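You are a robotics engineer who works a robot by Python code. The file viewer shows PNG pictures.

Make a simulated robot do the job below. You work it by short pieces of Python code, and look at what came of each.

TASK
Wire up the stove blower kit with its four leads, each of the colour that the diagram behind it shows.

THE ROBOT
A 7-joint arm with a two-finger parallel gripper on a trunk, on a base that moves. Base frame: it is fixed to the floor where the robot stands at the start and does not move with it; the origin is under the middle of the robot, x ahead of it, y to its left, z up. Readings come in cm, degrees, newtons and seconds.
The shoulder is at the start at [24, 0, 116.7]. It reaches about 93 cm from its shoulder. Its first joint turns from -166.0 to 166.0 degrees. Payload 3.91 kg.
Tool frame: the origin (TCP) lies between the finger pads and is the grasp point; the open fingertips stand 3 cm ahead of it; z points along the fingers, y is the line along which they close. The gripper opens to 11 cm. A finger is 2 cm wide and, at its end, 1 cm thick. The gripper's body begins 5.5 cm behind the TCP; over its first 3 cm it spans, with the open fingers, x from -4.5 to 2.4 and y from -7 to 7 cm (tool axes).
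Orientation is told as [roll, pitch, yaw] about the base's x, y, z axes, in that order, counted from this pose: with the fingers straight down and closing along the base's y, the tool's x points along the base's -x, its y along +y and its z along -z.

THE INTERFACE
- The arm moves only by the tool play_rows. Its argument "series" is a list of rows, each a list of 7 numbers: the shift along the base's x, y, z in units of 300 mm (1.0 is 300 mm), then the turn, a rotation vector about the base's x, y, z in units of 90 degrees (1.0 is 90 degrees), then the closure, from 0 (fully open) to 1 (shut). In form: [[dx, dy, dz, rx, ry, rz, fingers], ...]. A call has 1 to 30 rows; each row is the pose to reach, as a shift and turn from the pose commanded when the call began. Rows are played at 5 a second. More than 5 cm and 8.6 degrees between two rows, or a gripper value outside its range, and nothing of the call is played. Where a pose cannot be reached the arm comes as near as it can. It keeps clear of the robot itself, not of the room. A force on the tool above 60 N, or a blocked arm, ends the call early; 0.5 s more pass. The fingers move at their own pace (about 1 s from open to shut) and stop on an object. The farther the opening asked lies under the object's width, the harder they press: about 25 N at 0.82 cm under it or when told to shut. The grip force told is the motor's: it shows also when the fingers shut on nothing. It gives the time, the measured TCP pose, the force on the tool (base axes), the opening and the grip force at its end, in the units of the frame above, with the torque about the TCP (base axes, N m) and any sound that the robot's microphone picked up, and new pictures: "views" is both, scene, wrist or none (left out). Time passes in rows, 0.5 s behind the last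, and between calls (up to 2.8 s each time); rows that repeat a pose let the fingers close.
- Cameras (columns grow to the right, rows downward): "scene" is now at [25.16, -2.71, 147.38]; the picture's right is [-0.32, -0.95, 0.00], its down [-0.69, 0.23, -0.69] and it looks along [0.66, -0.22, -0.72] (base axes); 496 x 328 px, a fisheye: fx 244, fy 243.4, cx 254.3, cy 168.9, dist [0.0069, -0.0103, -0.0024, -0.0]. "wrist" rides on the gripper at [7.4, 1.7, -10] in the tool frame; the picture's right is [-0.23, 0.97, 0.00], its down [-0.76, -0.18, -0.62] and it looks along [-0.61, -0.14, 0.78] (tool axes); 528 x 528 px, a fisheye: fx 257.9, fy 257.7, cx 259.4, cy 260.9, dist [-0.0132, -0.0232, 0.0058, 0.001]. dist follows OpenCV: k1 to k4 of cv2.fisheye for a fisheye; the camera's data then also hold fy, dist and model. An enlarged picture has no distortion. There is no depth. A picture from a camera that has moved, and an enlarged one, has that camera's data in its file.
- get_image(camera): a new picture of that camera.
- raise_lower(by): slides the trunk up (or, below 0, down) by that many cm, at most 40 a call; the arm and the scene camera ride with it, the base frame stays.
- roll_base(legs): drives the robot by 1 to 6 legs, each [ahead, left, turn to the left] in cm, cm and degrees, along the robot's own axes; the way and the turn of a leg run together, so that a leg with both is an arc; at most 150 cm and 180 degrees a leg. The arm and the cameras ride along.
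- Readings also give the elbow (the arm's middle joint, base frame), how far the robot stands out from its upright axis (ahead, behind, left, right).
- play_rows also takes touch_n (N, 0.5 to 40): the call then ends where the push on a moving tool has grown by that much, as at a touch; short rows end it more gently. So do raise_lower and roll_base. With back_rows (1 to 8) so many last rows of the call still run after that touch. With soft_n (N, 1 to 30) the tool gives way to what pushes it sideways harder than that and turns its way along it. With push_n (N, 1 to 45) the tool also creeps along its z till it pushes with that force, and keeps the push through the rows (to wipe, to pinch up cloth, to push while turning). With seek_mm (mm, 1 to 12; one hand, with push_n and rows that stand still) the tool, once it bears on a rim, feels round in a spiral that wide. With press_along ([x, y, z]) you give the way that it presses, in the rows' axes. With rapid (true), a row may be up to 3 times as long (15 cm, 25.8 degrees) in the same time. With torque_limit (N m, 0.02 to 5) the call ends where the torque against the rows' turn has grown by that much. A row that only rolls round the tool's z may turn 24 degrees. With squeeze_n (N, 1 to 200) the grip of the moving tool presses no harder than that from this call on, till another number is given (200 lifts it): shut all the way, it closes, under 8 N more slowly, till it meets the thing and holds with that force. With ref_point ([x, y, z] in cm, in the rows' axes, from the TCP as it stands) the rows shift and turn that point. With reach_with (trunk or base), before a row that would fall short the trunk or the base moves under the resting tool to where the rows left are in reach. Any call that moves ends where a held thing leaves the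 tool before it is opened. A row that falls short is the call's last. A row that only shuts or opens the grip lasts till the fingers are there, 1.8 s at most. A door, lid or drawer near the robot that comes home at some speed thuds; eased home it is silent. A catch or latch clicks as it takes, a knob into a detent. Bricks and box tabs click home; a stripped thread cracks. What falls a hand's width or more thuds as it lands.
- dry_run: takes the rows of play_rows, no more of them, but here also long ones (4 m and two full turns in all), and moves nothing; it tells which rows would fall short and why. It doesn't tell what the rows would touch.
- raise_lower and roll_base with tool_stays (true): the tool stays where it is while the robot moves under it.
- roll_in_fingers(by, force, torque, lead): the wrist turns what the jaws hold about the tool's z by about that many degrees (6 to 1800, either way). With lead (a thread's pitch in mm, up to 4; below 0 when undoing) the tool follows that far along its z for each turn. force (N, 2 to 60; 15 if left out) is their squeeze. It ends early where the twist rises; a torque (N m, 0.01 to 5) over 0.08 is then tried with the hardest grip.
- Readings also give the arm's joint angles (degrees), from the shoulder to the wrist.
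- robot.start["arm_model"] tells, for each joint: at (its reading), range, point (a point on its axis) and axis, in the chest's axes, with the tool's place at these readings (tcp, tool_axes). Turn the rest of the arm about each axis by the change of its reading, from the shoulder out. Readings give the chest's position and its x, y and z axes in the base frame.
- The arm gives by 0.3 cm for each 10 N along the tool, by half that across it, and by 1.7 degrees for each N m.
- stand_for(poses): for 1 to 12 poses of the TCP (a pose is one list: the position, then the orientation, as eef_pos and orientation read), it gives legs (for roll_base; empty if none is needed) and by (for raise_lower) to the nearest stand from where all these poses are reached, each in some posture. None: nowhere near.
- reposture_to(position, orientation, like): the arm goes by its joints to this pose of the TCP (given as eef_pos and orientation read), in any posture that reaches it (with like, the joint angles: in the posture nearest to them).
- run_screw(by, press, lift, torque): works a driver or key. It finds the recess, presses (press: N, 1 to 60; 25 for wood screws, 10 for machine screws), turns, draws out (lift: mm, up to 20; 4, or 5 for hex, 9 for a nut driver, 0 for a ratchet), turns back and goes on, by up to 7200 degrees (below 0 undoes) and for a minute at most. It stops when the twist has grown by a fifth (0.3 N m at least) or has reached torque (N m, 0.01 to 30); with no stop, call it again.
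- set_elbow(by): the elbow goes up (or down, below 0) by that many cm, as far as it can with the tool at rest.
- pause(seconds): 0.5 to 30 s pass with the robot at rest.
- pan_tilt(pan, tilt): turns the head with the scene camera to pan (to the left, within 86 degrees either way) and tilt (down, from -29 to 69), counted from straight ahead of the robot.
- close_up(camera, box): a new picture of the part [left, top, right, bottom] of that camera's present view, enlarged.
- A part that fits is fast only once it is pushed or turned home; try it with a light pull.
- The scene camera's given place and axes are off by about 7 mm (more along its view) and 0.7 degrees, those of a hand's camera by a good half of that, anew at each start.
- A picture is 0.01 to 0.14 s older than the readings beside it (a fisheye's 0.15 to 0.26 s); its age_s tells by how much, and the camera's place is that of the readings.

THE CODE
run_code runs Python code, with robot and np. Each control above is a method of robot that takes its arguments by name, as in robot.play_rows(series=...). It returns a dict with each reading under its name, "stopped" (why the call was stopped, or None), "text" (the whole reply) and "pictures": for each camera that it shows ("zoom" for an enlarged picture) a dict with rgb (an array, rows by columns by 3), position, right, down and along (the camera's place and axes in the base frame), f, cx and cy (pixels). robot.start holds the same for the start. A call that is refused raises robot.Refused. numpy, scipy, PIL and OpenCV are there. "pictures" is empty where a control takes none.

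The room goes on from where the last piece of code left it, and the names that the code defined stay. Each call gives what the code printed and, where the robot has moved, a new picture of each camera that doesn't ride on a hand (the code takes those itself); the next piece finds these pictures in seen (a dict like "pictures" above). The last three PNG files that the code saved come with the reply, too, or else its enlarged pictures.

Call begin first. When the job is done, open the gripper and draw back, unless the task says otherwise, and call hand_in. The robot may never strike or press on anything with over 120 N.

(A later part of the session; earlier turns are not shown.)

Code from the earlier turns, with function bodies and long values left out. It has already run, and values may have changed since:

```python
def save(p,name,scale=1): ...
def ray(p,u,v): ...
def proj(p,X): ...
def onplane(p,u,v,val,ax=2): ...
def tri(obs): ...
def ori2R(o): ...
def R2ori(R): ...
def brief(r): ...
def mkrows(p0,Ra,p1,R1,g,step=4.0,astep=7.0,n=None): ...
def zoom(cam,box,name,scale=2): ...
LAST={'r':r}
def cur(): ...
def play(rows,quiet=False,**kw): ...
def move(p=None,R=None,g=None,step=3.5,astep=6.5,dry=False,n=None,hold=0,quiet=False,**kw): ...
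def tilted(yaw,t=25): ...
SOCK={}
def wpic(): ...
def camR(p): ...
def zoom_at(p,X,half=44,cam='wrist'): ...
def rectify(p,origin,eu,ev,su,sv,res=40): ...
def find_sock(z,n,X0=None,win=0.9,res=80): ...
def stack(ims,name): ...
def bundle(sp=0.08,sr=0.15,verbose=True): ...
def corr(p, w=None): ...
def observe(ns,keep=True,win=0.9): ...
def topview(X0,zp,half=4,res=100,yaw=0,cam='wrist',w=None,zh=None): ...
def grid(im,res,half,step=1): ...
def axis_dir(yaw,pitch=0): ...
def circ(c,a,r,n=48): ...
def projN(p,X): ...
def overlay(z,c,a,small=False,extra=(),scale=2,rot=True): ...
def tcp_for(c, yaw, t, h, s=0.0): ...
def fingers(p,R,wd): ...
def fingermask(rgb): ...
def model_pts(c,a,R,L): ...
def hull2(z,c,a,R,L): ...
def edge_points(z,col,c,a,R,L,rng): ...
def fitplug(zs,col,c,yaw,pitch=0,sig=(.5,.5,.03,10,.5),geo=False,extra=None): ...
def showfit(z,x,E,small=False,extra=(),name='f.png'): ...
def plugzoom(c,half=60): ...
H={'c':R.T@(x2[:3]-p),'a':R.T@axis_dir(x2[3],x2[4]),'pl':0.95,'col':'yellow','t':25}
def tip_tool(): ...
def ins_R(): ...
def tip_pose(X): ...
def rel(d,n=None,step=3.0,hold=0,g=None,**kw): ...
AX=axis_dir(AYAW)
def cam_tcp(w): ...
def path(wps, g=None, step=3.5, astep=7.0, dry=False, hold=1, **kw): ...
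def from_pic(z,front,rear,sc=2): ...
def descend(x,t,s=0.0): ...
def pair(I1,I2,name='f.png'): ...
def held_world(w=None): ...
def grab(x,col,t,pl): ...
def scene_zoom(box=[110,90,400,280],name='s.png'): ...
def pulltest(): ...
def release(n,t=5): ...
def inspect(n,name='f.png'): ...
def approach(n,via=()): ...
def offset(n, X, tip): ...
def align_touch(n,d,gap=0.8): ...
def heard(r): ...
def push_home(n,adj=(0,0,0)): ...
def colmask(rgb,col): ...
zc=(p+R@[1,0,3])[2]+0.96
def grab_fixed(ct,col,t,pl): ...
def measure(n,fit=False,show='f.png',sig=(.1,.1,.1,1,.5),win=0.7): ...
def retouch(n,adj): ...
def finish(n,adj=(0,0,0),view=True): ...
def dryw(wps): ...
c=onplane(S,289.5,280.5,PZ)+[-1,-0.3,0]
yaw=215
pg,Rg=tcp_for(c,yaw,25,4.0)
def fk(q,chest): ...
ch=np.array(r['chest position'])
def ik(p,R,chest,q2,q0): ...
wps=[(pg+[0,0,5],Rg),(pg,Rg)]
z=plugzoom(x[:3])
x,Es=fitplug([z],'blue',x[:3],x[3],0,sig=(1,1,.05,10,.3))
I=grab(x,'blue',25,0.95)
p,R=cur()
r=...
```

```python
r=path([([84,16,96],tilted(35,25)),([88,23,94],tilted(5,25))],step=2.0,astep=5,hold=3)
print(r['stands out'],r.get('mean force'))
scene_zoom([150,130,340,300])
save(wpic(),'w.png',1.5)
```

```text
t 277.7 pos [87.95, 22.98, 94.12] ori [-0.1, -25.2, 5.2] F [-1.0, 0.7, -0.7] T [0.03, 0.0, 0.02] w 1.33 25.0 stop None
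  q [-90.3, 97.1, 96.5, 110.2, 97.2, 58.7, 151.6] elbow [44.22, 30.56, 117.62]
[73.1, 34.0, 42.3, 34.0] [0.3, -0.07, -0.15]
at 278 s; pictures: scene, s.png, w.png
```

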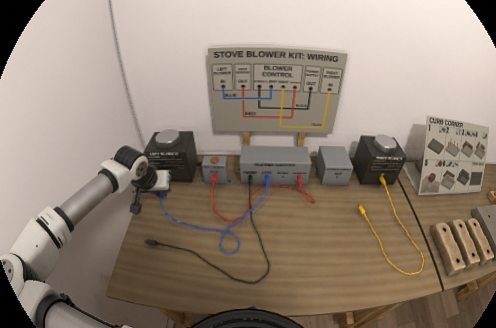

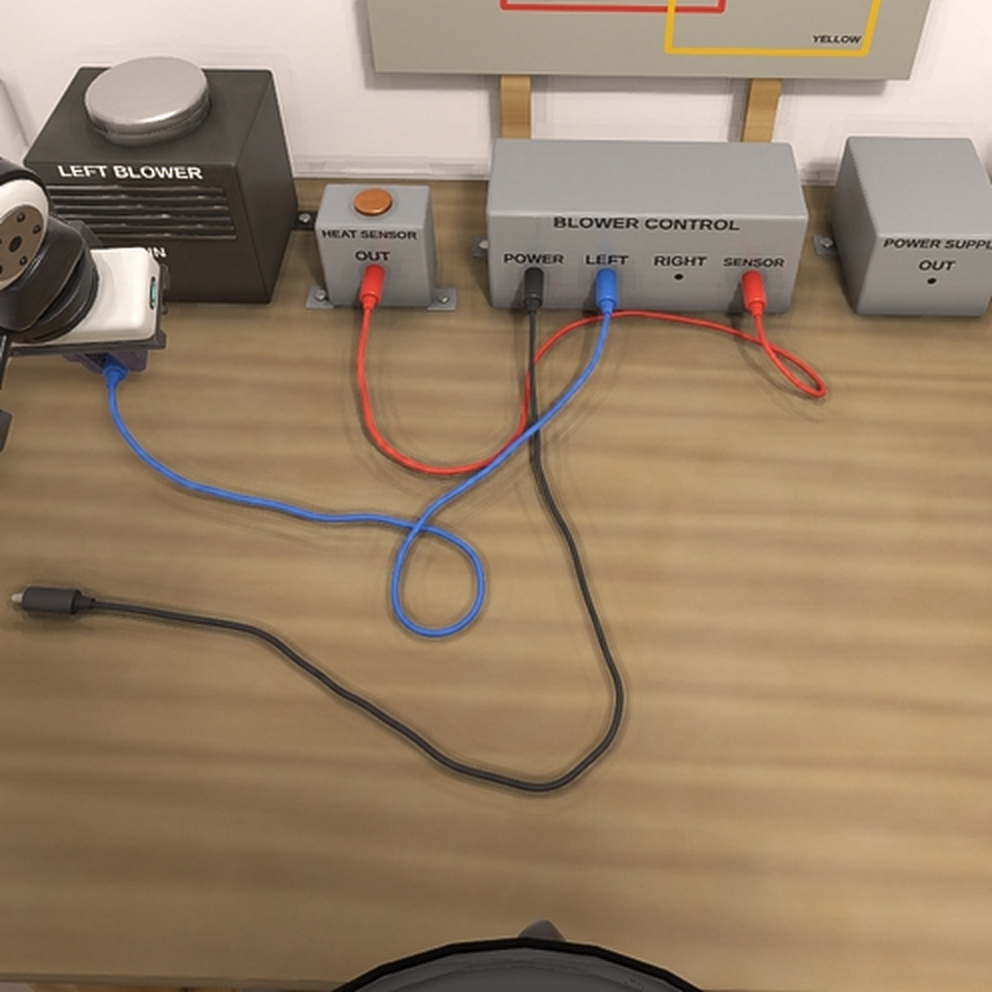

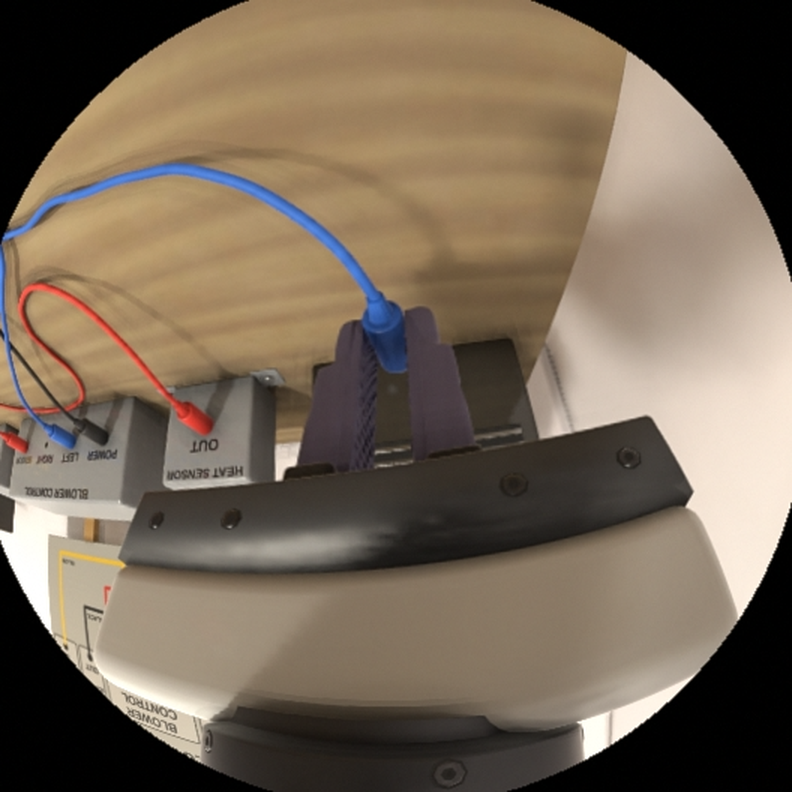

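```python
H['a']=np.array([-np.cos(np.radians(25)),0,np.sin(np.radians(25))])
def approach(n,via=(),gap=1.3):
    pi_,Ri=tip_pose(SOCK[n]-gap*AX+[0,0.55,0])
    wps=[(p,Ri if R is None else R) for p,R in via]+[(pi_+[-3,0,1.5],Ri),(pi_,Ri)]
    r=path(wps,step=2.0,astep=5,hold=2)
    save(wpic(),'w.png',1.5)
    return measure(n)
X,tip,sc,z,I=approach('LB',gap=1.8)
print(offset('LB',X,tip))
```

```text
t 279.5 pos [95.08, 24.23, 91.38] ori [0.0, -24.7, -0.7] F [-0.2, 0.0, -0.9] T [-0.03, 0.0, 0.01] w 1.33 24.5 stop None
  q [-79.5, 93.1, 98.1, 93.9, 93.8, 57.7, 164.5] elbow [51.08, 29.55, 114.77]
fit [96.17 23.93 89.14 -1.16 -0.03  0.72  3.  ] sd [0.05 0.01 0.04 0.32 0.44] n 37 rms px 0.53
 in tool [ 0.06 -0.03  2.47] [-0.91 -0.    0.42] kept [ 0.02 -0.03  2.49]
 socket [100.35  23.68  89.17] 0.71 tip [98.62 23.88 89.13] diff [ 1.73 -0.2   0.03] diff(kept) [ 1.69 -0.2   0.05]
[ 1.74 -0.2   0.03]
at 280 s; pictures: scene, w.png, f.png
```

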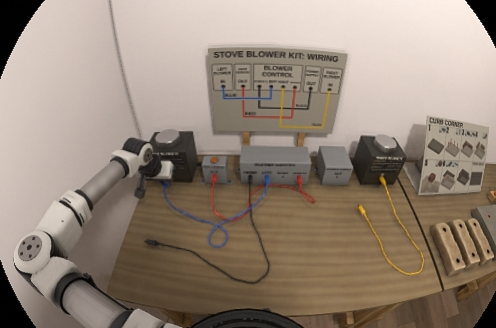

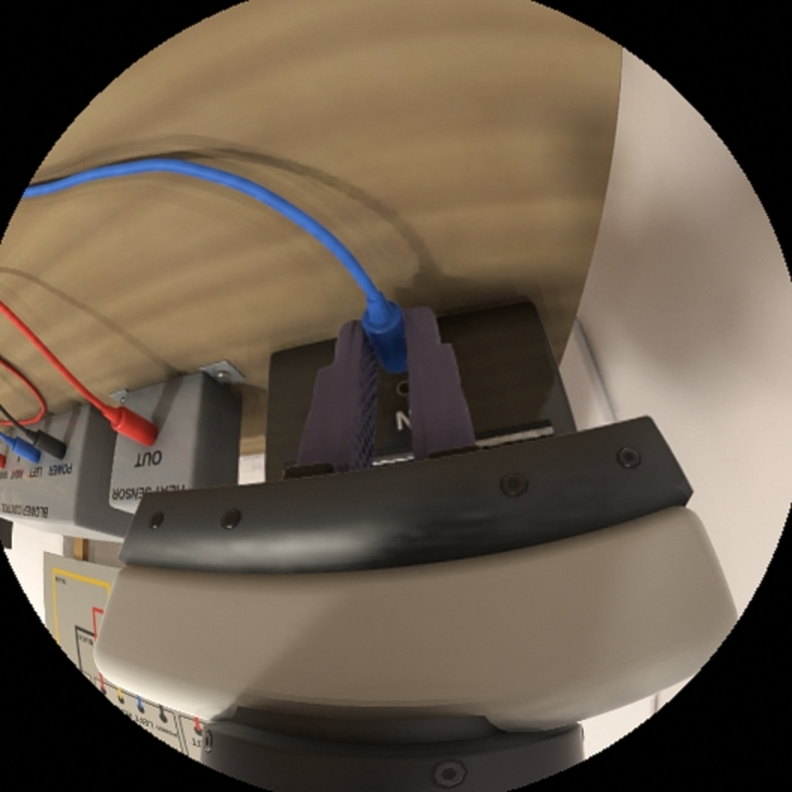

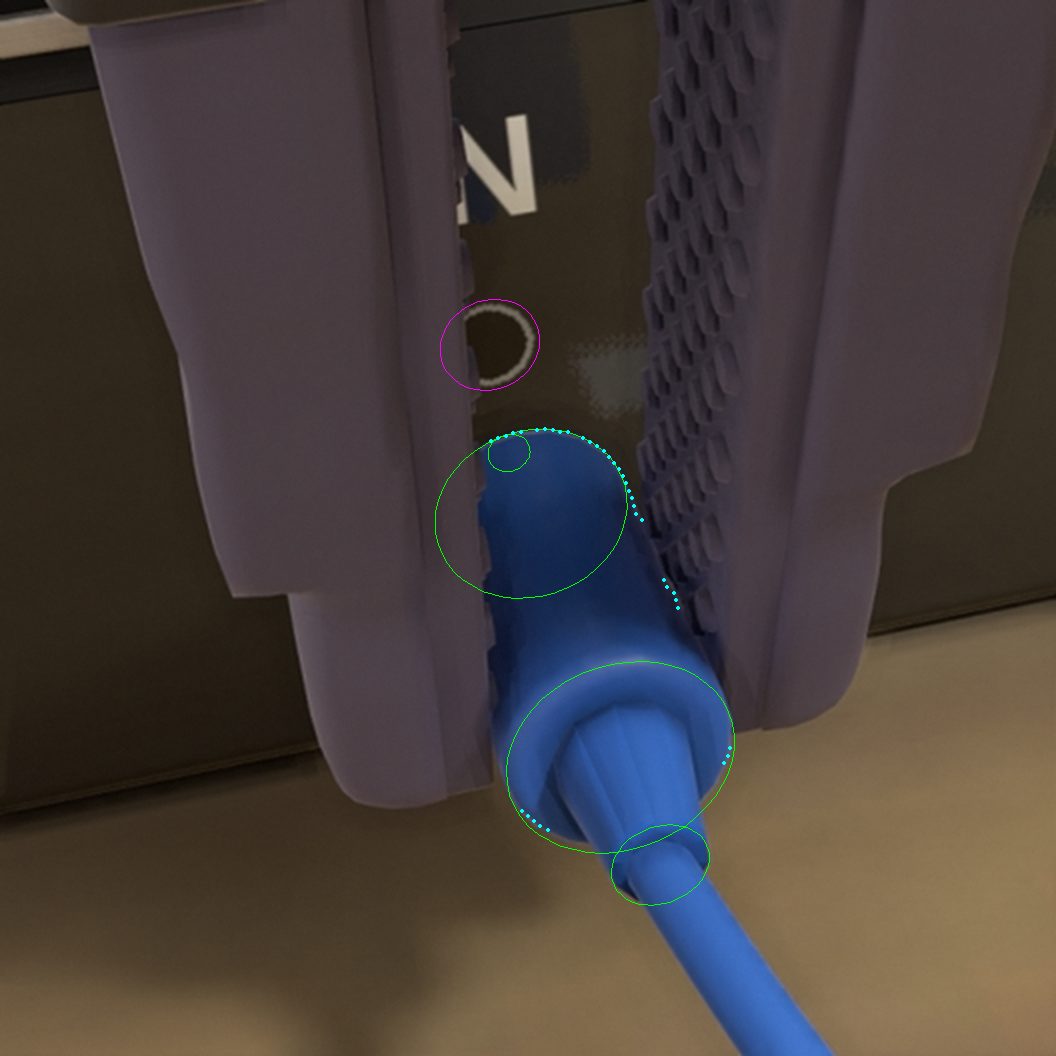

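```python
rel([0.6,-0.18,0.11],hold=2)
X,tip,sc,z,I1=measure('LB',show=None,win=0.5)
r=rel(AX*1.9,n=19,touch_n=3)
r=rel([0,0,0],hold=3,quiet=True); print(' mean',r.get('mean force'))
X,tip,sc,z,I2=measure('LB',show=None,win=0.4); pair(I1,I2)
```

```text
t 280.2 pos [95.57, 24.0, 91.48] ori [-0.1, -24.7, -0.8] F [0.3, -0.1, -0.9] T [0.0, 0.03, 0.02] w 1.33 25.0 stop None
  q [-78.6, 93.1, 98.0, 93.0, 93.6, 57.9, 164.6] elbow [51.28, 29.61, 115.07]
fit [96.55 23.82 89.19 -1.19 -0.03  0.72  3.  ] sd [0.05 0.01 0.04 0.29 0.43] n 33 rms px 0.48
 in tool [ 0.07 -0.03  2.45] [-0.91 -0.    0.42] kept [ 0.02 -0.03  2.49]
 socket [100.35  23.74  89.01] 0.59 tip [99.   23.77 89.19] diff [ 1.35 -0.03 -0.19] diff(kept) [ 1.3  -0.03 -0.16]
t 283.6 pos [96.93, 23.96, 91.54] ori [0.0, -24.7, -0.8] F [0.1, -0.2, -0.3] T [-0.01, -0.02, 0.03] w 1.33 24.8 stop stopped in row 14: the force on the tool changed by as much as was asked; the commanded pose now lies on the row's line, as far along as the tool got
  q [-76.7, 92.9, 97.8, 90.4, 93.2, 58.1, 165.3] elbow [52.64, 29.29, 114.83]
 mean [0.42, 0.27, 0.01]
fit [97.82 23.86 89.41 -0.88  0.15  0.72  3.  ] sd [0.06 0.01 0.04 0.33 0.45] n 32 rms px 0.87
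 in tool [ 0.09 -0.02  2.41] [-0.91  0.    0.42] kept [ 0.02 -0.03  2.49]
 socket [100.35  23.78  89.59] 0.33 tip [100.27  23.82  89.41] diff [ 0.08 -0.04  0.18] diff(kept) [-0.01 -0.03  0.24]
at 285 s; pictures: scene, f.png
```

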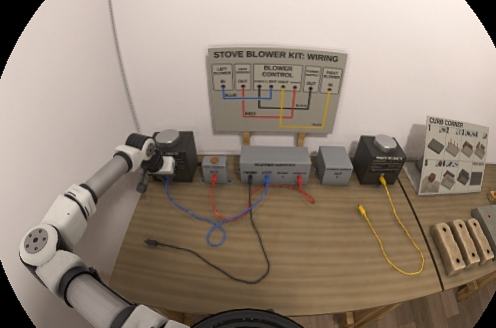

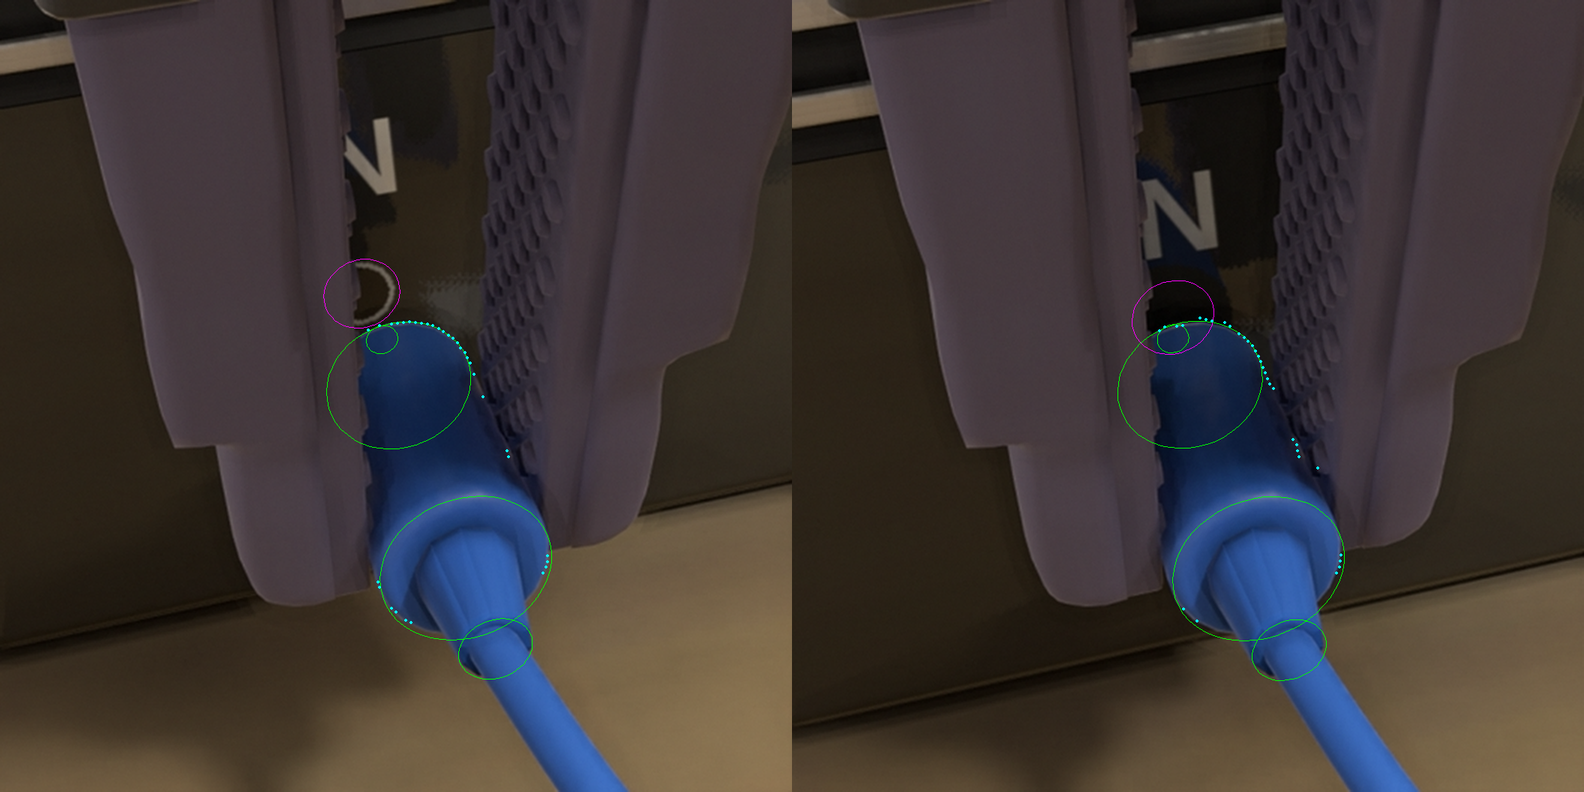

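```python
retouch('LB',[0,-0.04,-0.21])
```

```text
fit [97.53 23.67 89.07 -1.45 -0.09  0.72  3.  ] sd [0.06 0.01 0.04 0.47 0.46] n 33 rms px 0.83
 in tool [ 0.03 -0.01  2.46] [-0.91 -0.01  0.42] kept [ 0.02 -0.03  2.49]
 socket [100.35  23.67  89.07] 0.55 tip [99.98 23.61 89.07] diff [0.37 0.06 0.  ] diff(kept) [0.35 0.06 0.03]
t 287.1 pos [96.75, 23.97, 91.43] ori [-0.2, -24.7, -0.8] F [-0.9, -0.4, -0.7] T [0.02, 0.02, -0.02] w 1.33 25.3 stop stopped in row 4: the force on the tool changed by as much as was asked; the commanded pose now lies on the row's line, as far along as the tool got
  q [-76.9, 92.8, 98.0, 90.6, 93.3, 57.9, 165.3] elbow [52.84, 29.17, 114.62]
 mean [-0.75, 0.05, 1.25]
fit [97.85 23.78 89.08 -1.76 -0.2   0.72  3.  ] sd [0.06 0.01 0.04 0.44 0.46] n 32 rms px 0.87
 in tool [ 0.03 -0.01  2.46] [-0.91 -0.01  0.42] kept [ 0.02 -0.03  2.49]
 socket [100.35  23.68  89.17] 0.79 tip [100.3   23.71  89.07] diff [ 0.05 -0.02  0.09] diff(kept) [ 0.04 -0.03  0.13]
at 288 s; pictures: scene, f.png
```

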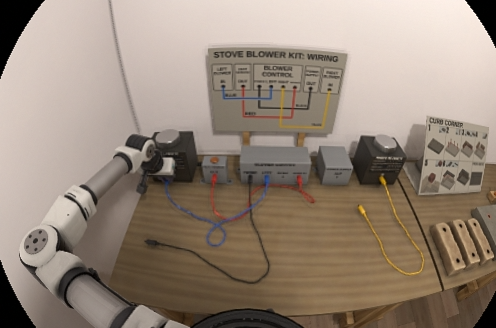

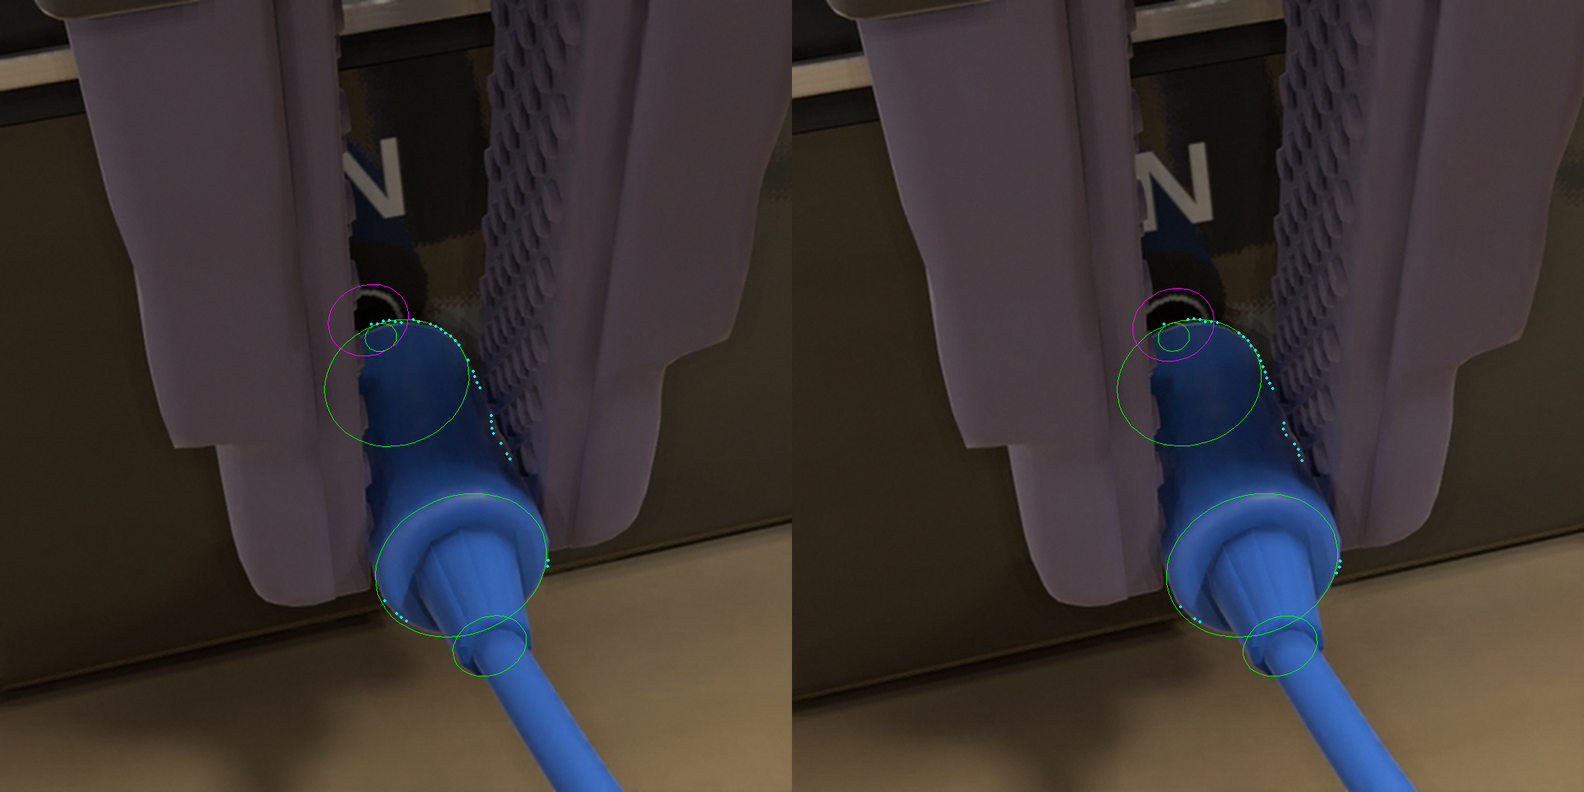

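```python
ok=finish('LB',[0,0,0.12],view=False); print(ok)
if ok:
    move([92,23.5,99],tilted(8,12),hold=1); inspect('LB'); save(wpic(),'w.png',1.5)
```

```text
mean [-1.6, -0.57, 0.13]
t 292.5 pos [97.6, 24.04, 91.5] ori [0.1, -24.1, -0.5] F [-4.5, 1.5, 1.9] T [0.04, 0.14, 0.04] w 1.33 24.9 stop stopped in row 16: the force on the tool changed by as much as was asked; the commanded pose now lies on the row's line, as far along as the tool got
  q [-75.1, 93.0, 98.0, 88.6, 92.9, 58.7, 165.3] elbow [53.71, 28.6, 114.98]
['heard: snap'] [0.88 0.05 0.  ]
 front face [100.05  23.72  89.25] socket [100.35  23.55  89.15]
  pull 0 [-2.99, 1.6, -0.96] []
  pull 1 [-0.34, 2.65, 1.29] []
  pull 2 [0.08, 2.39, 1.61] []
  pull 3 [2.97, 3.26, 0.72] []
t 298.1 pos [97.6, 24.02, 91.52] ori [0.2, -24.0, -0.5] F [-4.4, 0.7, 2.3] T [0.03, 0.1, -0.02] w 1.33 24.8 stop stopped in row 12: the force on the tool changed by as much as was asked; the commanded pose now lies on the row's line, as far along as the tool got
  q [-75.1, 93.1, 98.1, 88.7, 93.0, 58.7, 165.0] elbow [53.79, 28.64, 115.04]
[]
True
t 301.8 pos [91.77, 23.2, 99.12] ori [-0.5, -11.6, 7.8] F [0.1, 0.3, -0.5] T [-0.03, -0.01, 0.01] w 2.84 0.1 stop None
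  q [-77.8, 102.7, 94.0, 93.1, 81.6, 74.4, 157.0] elbow [52.13, 28.33, 121.2]
at 302 s; pictures: scene, f.png, w.png
```

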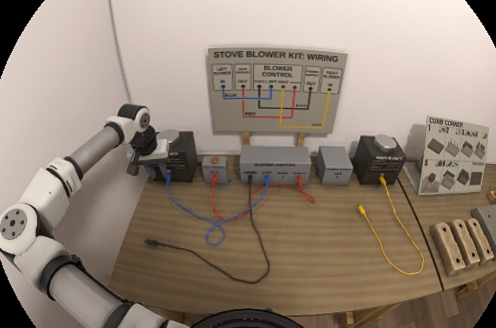

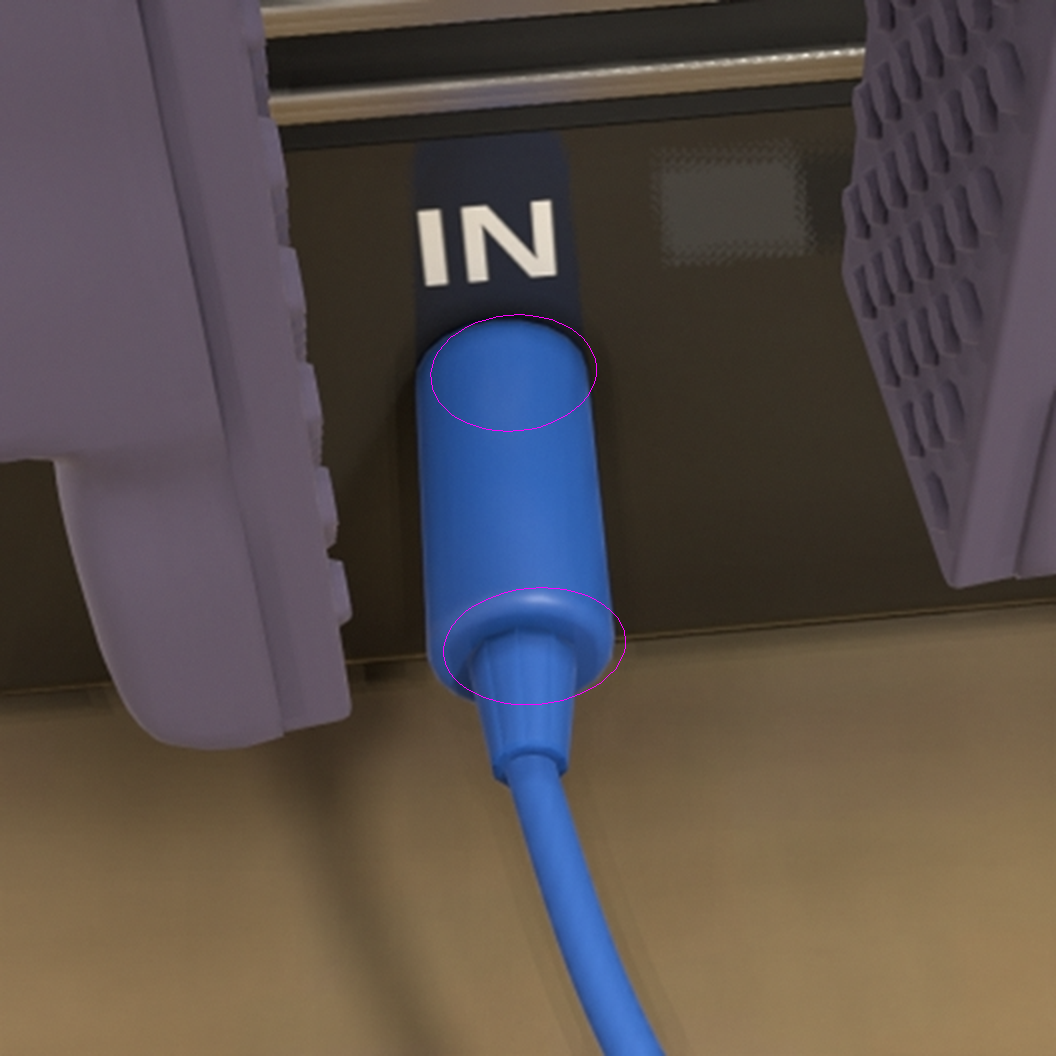

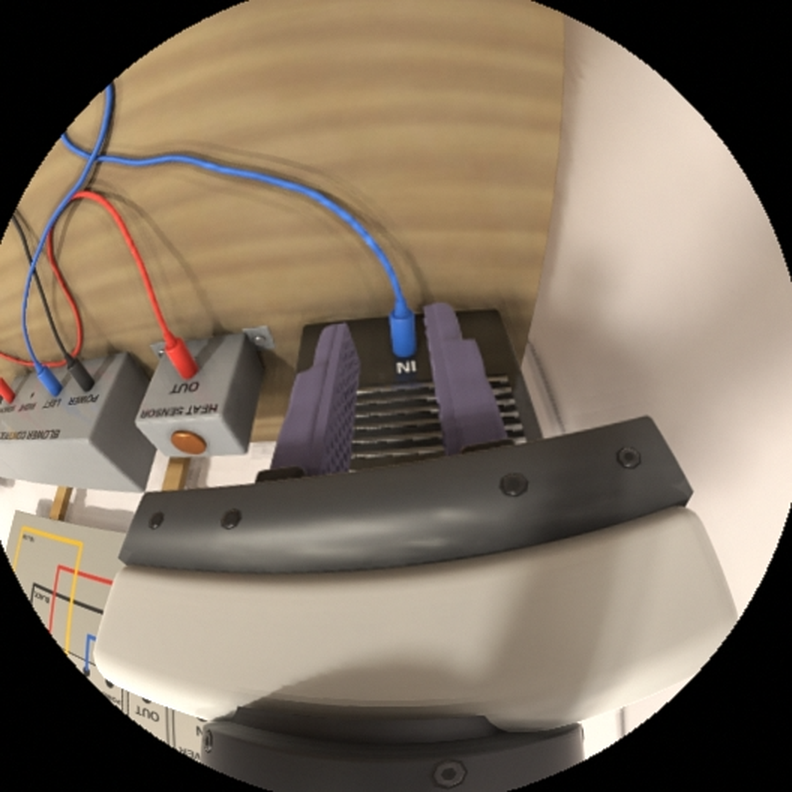

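```python
c=np.array([73,24,86.0]); yaw=95
pg,Rg=tcp_for(c,yaw,15,3.0)
r=path([([84,21,101],tilted(45,15)),(pg+[0,0,5],Rg),(pg,Rg)],g=0.68,hold=2); print(r['stands out'])
z=plugzoom(c); x,Es=fitplug([z],'black',c,yaw,0,sig=(1,1,.03,10,.3),geo=True); I1=showfit(z,x,Es[0],extra=fingers(*cur(),3.5),name=None)
r=descend(x,15,s=-0.05); rel([0,0,0.08],hold=1,quiet=True)
p,R=cam_tcp(wpic()); zc=(p+R@[1,0,3])[2]+0.96
z=plugzoom(x[:3]); x,Es=fitplug([z],'black',x[:3]*[1,1,0]+[0,0,zc],x[3],0,sig=(1,1,.02,10,.3),geo=True)
ct=R.T@(x[:3]-p); print('in tool',ct,R.T@axis_dir(x[3],x[4]))
I2=showfit(z,x,Es[0],extra=fingers(p,R,3.5),name=None); pair(I1,I2)
```

```text
t 305.5 pos [73.21, 23.37, 91.11] ori [0.4, -15.4, 95.1] F [-0.1, 0.7, 0.4] T [-0.03, -0.03, 0.03] w 3.52 0.0 stop None
  q [-95.4, 102.5, 101.6, 123.7, 98.8, 82.1, 55.6] elbow [41.25, 30.35, 120.57]
[62.2, 34.0, 42.5, 34.0]
Traceback (most recent call last):
  File "code66", line 5, in <module>
    z=plugzoom(c); x,Es=fitplug([z],'black',c,yaw,0,sig=(1,1,.03,10,.3),geo=True); I1=showfit(z,x,Es[0],extra=fingers(*cur(),3.5),name=None)
                        ~~~~~~~^^^^^^^^^^^^^^^^^^^^^^^^^^^^^^^^^^^^^^^^^^^^^^^^^^
  File "code19", line 49, in fitplug
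    s=least_squares(res,x,x_scale=np.r_[.1,.1,.1,2,2,.02,.05]); x=s.x
  File "code19", line 46, in res
    H,q=hull2(z,x[:3],axis_dir(x[3],x[4]),x[5],x[6]); d=(E@H.equations[:,:2].T+H.equations[:,2]).max(1)/1.5
                                                         ~^~~~~~~~~~~~~~~~~~~~
ValueError: matmul: Input operand 1 has a mismatch in its core dimension 0, with gufunc signature (n?,k),(k,m?)->(n?,m?) (size 2 is different from 0)
at 305 s; pictures: scene, 565_zoom.png
```

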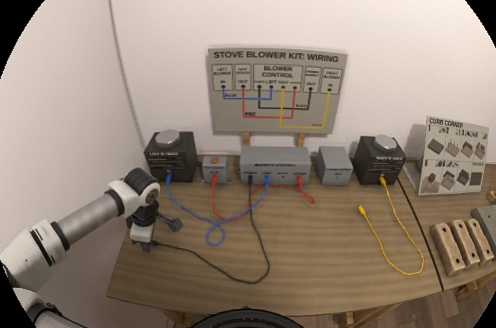

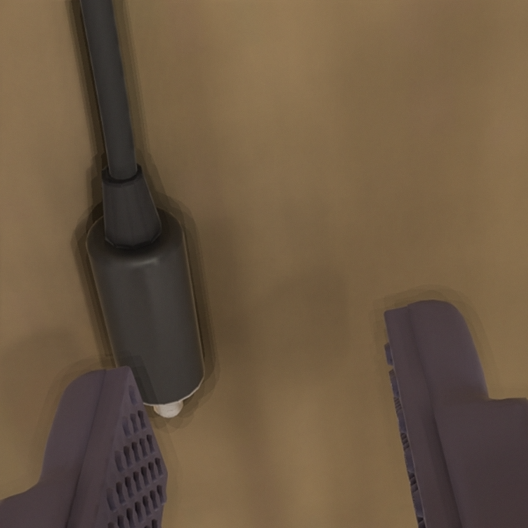

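```python
f=onplane(z,160,378,86.0); b=onplane(z,135,232,86.0); c=(f+b)/2; yaw=np.degrees(np.arctan2(*(f-b)[[1,0]])); print(c,yaw)
pg,Rg=tcp_for(c,yaw,15,3.0); move(pg,Rg,hold=2)
z=plugzoom(c); x,Es=fitplug([z],'black',c,yaw,0,sig=(1,1,.03,10,.3),geo=True); I1=showfit(z,x,Es[0],extra=fingers(*cur(),3.5),name=None)
assert np.linalg.norm(x[:3]-c)<0.8
r=descend(x,15,s=-0.05); rel([0,0,0.08],hold=1,quiet=True)
p,R=cam_tcp(wpic()); zc=(p+R@[1,0,3])[2]+0.96
z=plugzoom(x[:3]); x,Es=fitplug([z],'black',x[:3]*[1,1,0]+[0,0,zc],x[3],0,sig=(1,1,.02,10,.3),geo=True)
ct=R.T@(x[:3]-p); print('in tool',ct,R.T@axis_dir(x[3],x[4]))
I2=showfit(z,x,Es[0],extra=fingers(p,R,3.5),name=None); pair(I1,I2)
```

```text
[74.96 24.11 86.  ] 84.56934191452018
t 306.4 pos [74.83, 23.28, 91.15] ori [0.0, -15.1, 84.5] F [-0.2, 0.0, 0.5] T [0.0, -0.01, -0.02] w 3.52 0.1 stop None
  q [-94.5, 102.4, 101.5, 122.8, 99.8, 79.6, 65.7] elbow [41.86, 30.35, 120.83]
fit [74.91 24.25 86.   85.85 -0.03  0.68  3.  ] sd [0.01 0.03 0.03 0.22 0.3 ] n 106 rms px 0.67
t 309.6 pos [74.84, 23.43, 88.14] ori [0.0, -15.1, 86.0] F [0.7, -0.3, 0.3] T [0.0, 0.0, 0.0] w 3.52 0.3 stop stopped in row 9: the force on the tool changed by as much as was asked; the commanded pose now lies on the row's line, as far along as the tool got
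  q [-93.3, 100.2, 105.2, 121.8, 103.3, 78.1, 63.2] elbow [42.57, 30.6, 119.31]
 touch z 84.98307759871967
fit [74.99 24.34 85.97 85.9   0.01  0.66  2.94] sd [0.01 0.03 0.02 0.21 0.3 ] n 103 rms px 0.98
in tool [-0.4  -0.02  2.39] [-0.97  0.    0.26]
at 310 s; pictures: scene, f.png
```

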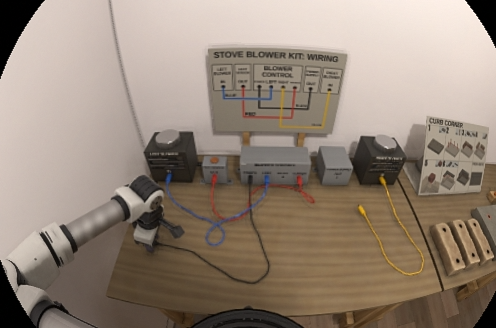

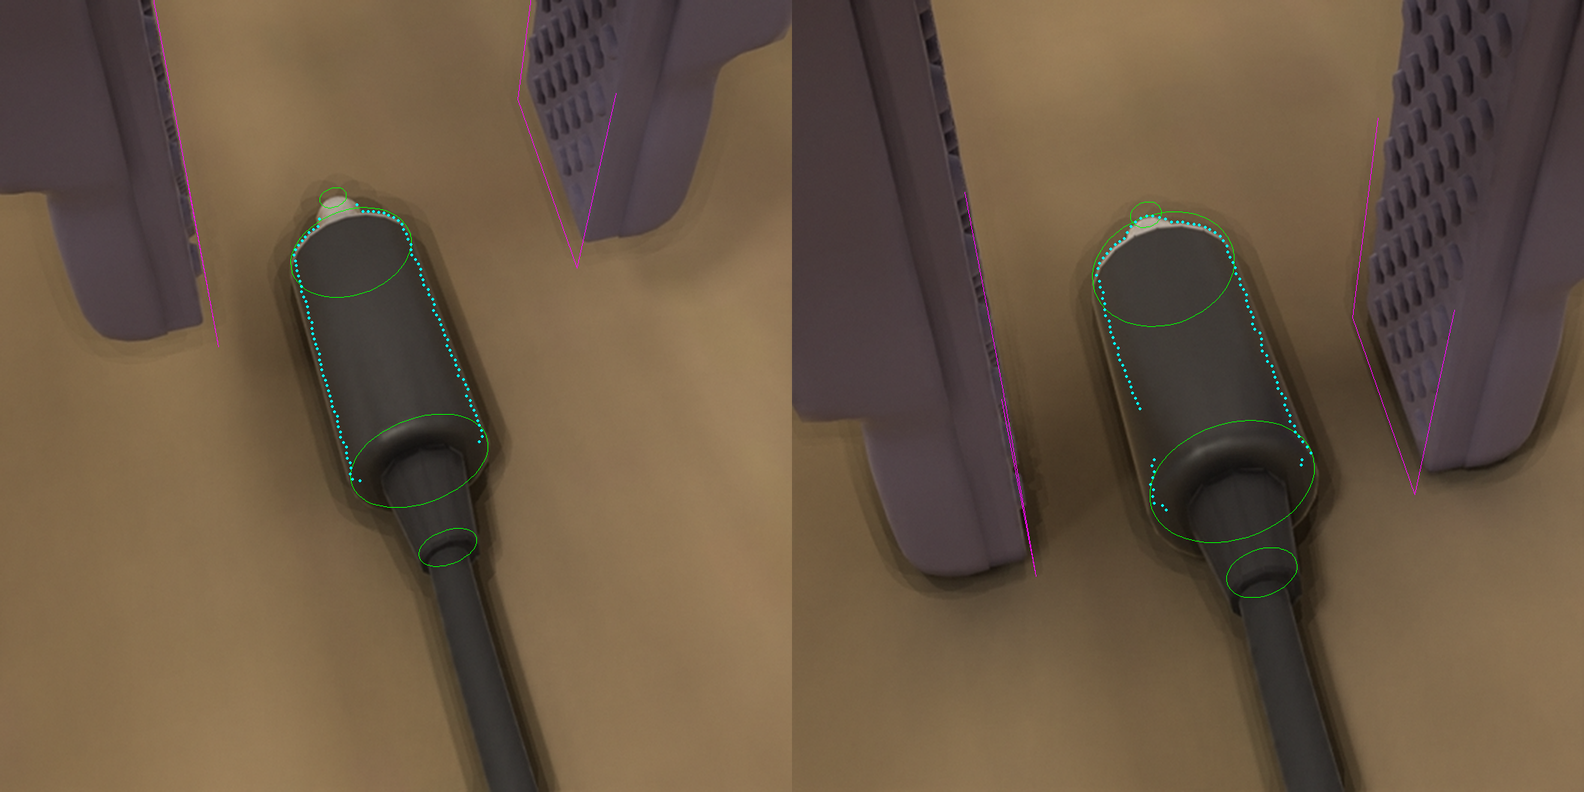

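```python
I=grab_fixed([-0.22,-0.02,2.36],'black',15,0.95); I.save('f.png')
p,R=cur()
r=path([(p+[0,-2,7],R),([75,8,100],tilted(55,15)),([77,-10,100],tilted(10,15)),([82,-27,99],tilted(-15,15)),([87,-33,96],tilted(-3,15))],step=2.0,astep=5,hold=2)
save(wpic(),'w.png',1.5)
```

```text
t 312.3 pos [74.89, 23.38, 88.26] ori [0.0, -15.0, 86.1] F [-0.3, 0.4, 0.2] T [-0.01, -0.04, 0.01] w 1.38 24.8 stop None
  q [-93.4, 100.3, 105.0, 121.7, 103.0, 78.1, 63.4] elbow [42.28, 30.61, 119.27]
t 313.1 pos [75.14, 23.39, 90.73] ori [0.1, -15.0, 86.1] F [1.0, -0.1, -0.7] T [0.01, 0.01, -0.02] w 1.38 25.1 stop None
  q [-94.0, 102.4, 102.2, 122.2, 99.8, 79.3, 64.4] elbow [41.97, 30.39, 120.78]
t 317.9 pos [77.38, -11.91, 99.91] ori [-0.2, -14.7, 7.0] F [-0.2, -0.4, -0.9] T [0.0, 0.01, -0.02] w 1.38 25.1 stop None
  q [-57.9, 108.1, 85.7, 137.9, 89.6, 78.7, 90.8] elbow [62.55, 21.76, 125.28]
t 321.1 pos [86.72, -33.12, 96.04] ori [-0.1, -15.0, -3.0] F [0.6, -0.9, -1.0] T [0.03, -0.01, -0.01] w 1.38 25.6 stop None
  q [-18.4, 103.4, 97.6, 106.3, 94.3, 77.6, 93.9] elbow [75.71, 2.59, 122.03]
at 321 s; pictures: scene, f.png, w.png
```

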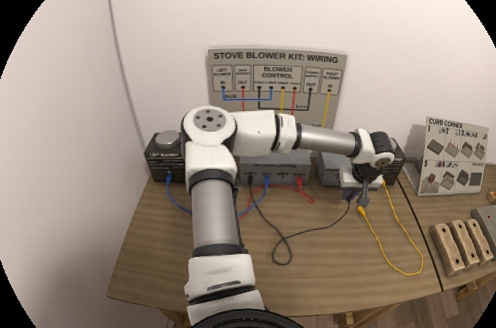

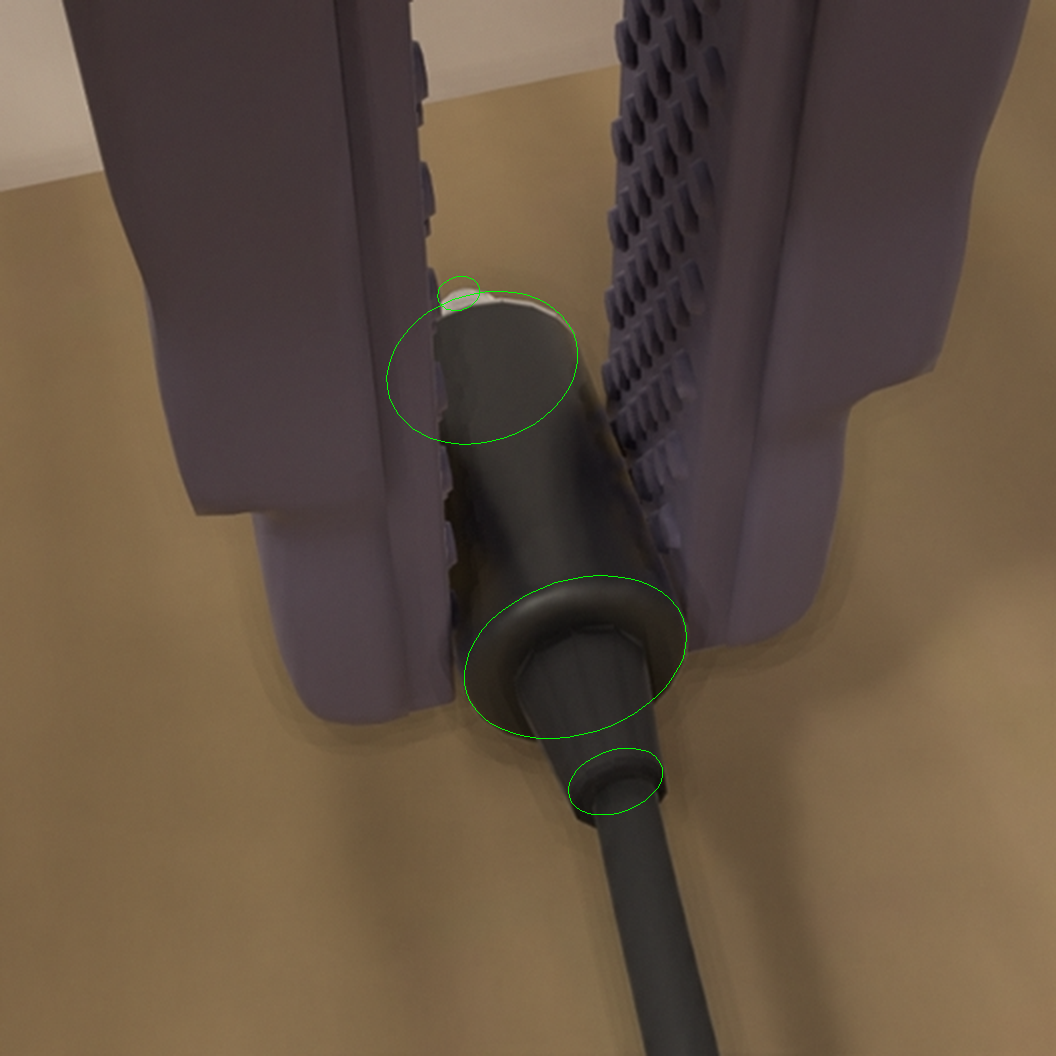

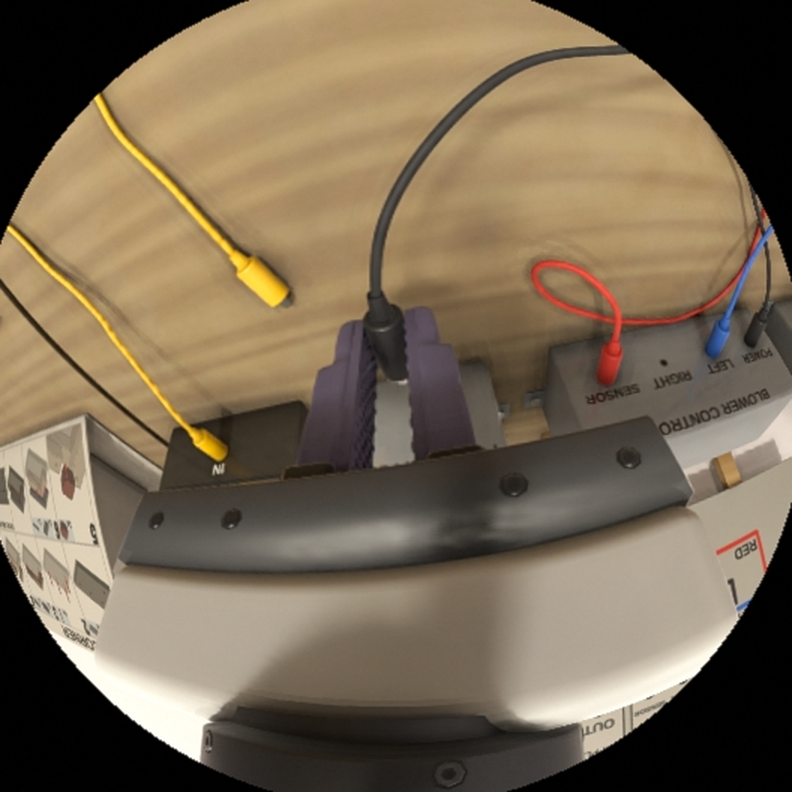

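```python
H['c']=np.array([-0.16,-0.02,2.38])
X,tip,sc,z,I=approach('PS')
print(offset('PS',X,tip))
```

```text
t 322.9 pos [95.26, -32.93, 91.44] ori [0.0, -14.7, -0.7] F [0.1, -0.4, -0.9] T [-0.02, 0.0, 0.0] w 1.38 24.9 stop None
  q [-13.8, 97.9, 102.3, 88.7, 96.2, 74.0, 103.7] elbow [76.61, -0.2, 118.18]
 socket [ 99.87 -33.71  89.11] 0.84 tip [ 98.55 -33.06  89.13] diff [ 1.32 -0.65 -0.03]
[ 1.32 -0.65 -0.02]
at 323 s; pictures: scene, w.png, f.png
```

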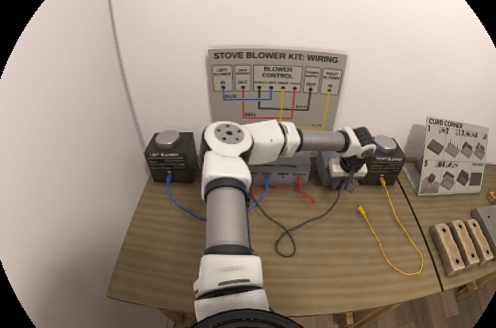

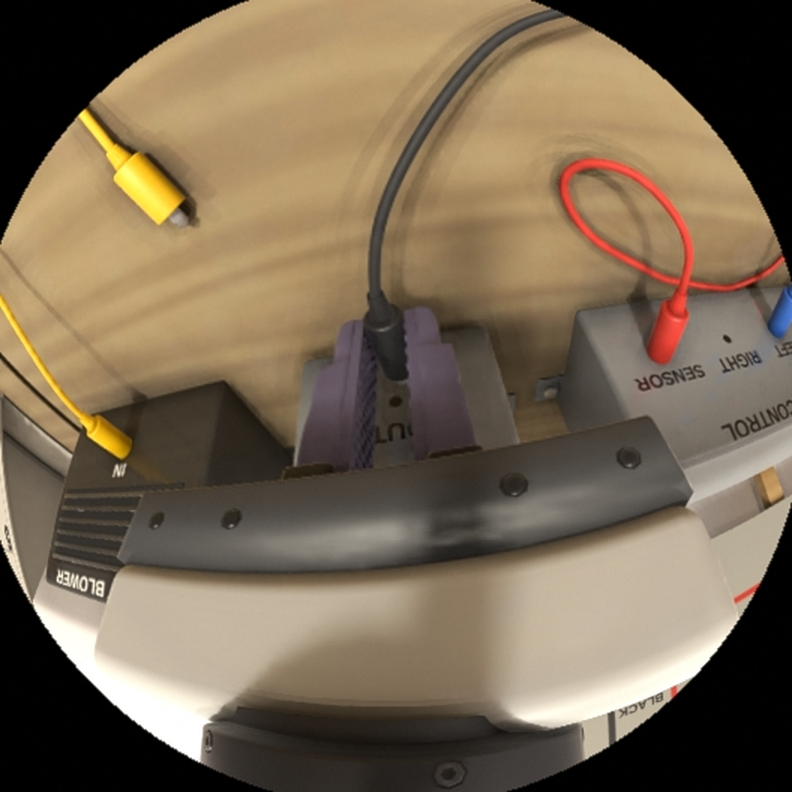

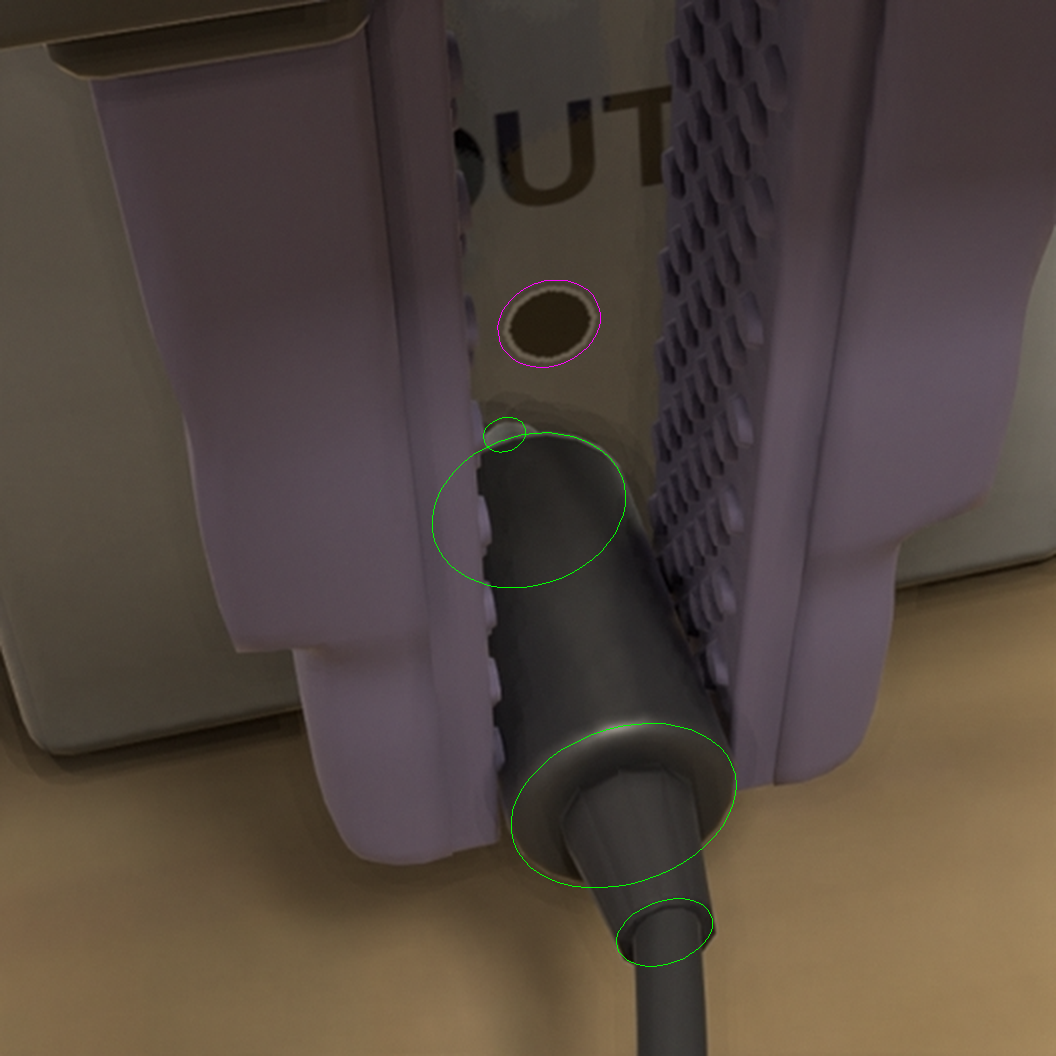

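```python
def go_touch(n,d):
    rel(d,hold=2)
    X,tip,sc,z,I1=measure(n,show=None,win=0.5)
    r=rel(AX*1.7,n=17,touch_n=3)
    r=rel([0,0,0],hold=3,quiet=True); print(' mean',r.get('mean force'))
    X,tip,sc,z,I2=measure(n,show=None,win=0.4); pair(I1,I2)
go_touch('PS',[0.5,-0.63,0.09])
```

```text
t 323.6 pos [95.8, -33.62, 91.44] ori [0.0, -14.7, -0.7] F [0.0, 0.3, -1.4] T [-0.02, -0.03, -0.01] w 1.38 25.1 stop None
  q [-12.6, 97.7, 102.3, 86.9, 96.0, 74.2, 104.4] elbow [76.85, -0.89, 118.22]
 socket [ 99.87 -33.76  89.09] 0.49 tip [ 99.08 -33.77  89.14] diff [ 0.79  0.01 -0.05]
t 325.7 pos [96.49, -33.55, 91.41] ori [0.0, -14.7, -0.6] F [-0.5, 0.5, 1.2] T [-0.01, -0.01, -0.02] w 1.38 25.0 stop stopped in row 8: the force on the tool changed by as much as was asked; the commanded pose now lies on the row's line, as far along as the tool got
  q [-12.2, 97.5, 102.2, 85.3, 95.8, 74.1, 105.6] elbow [76.86, -1.03, 118.05]
 mean [-0.07, 0.09, 0.05]
 socket [ 99.87 -33.76  88.72] 0.34 tip [ 99.81 -33.66  89.2 ] diff [ 0.07 -0.1  -0.48]
at 327 s; pictures: scene, f.png
```

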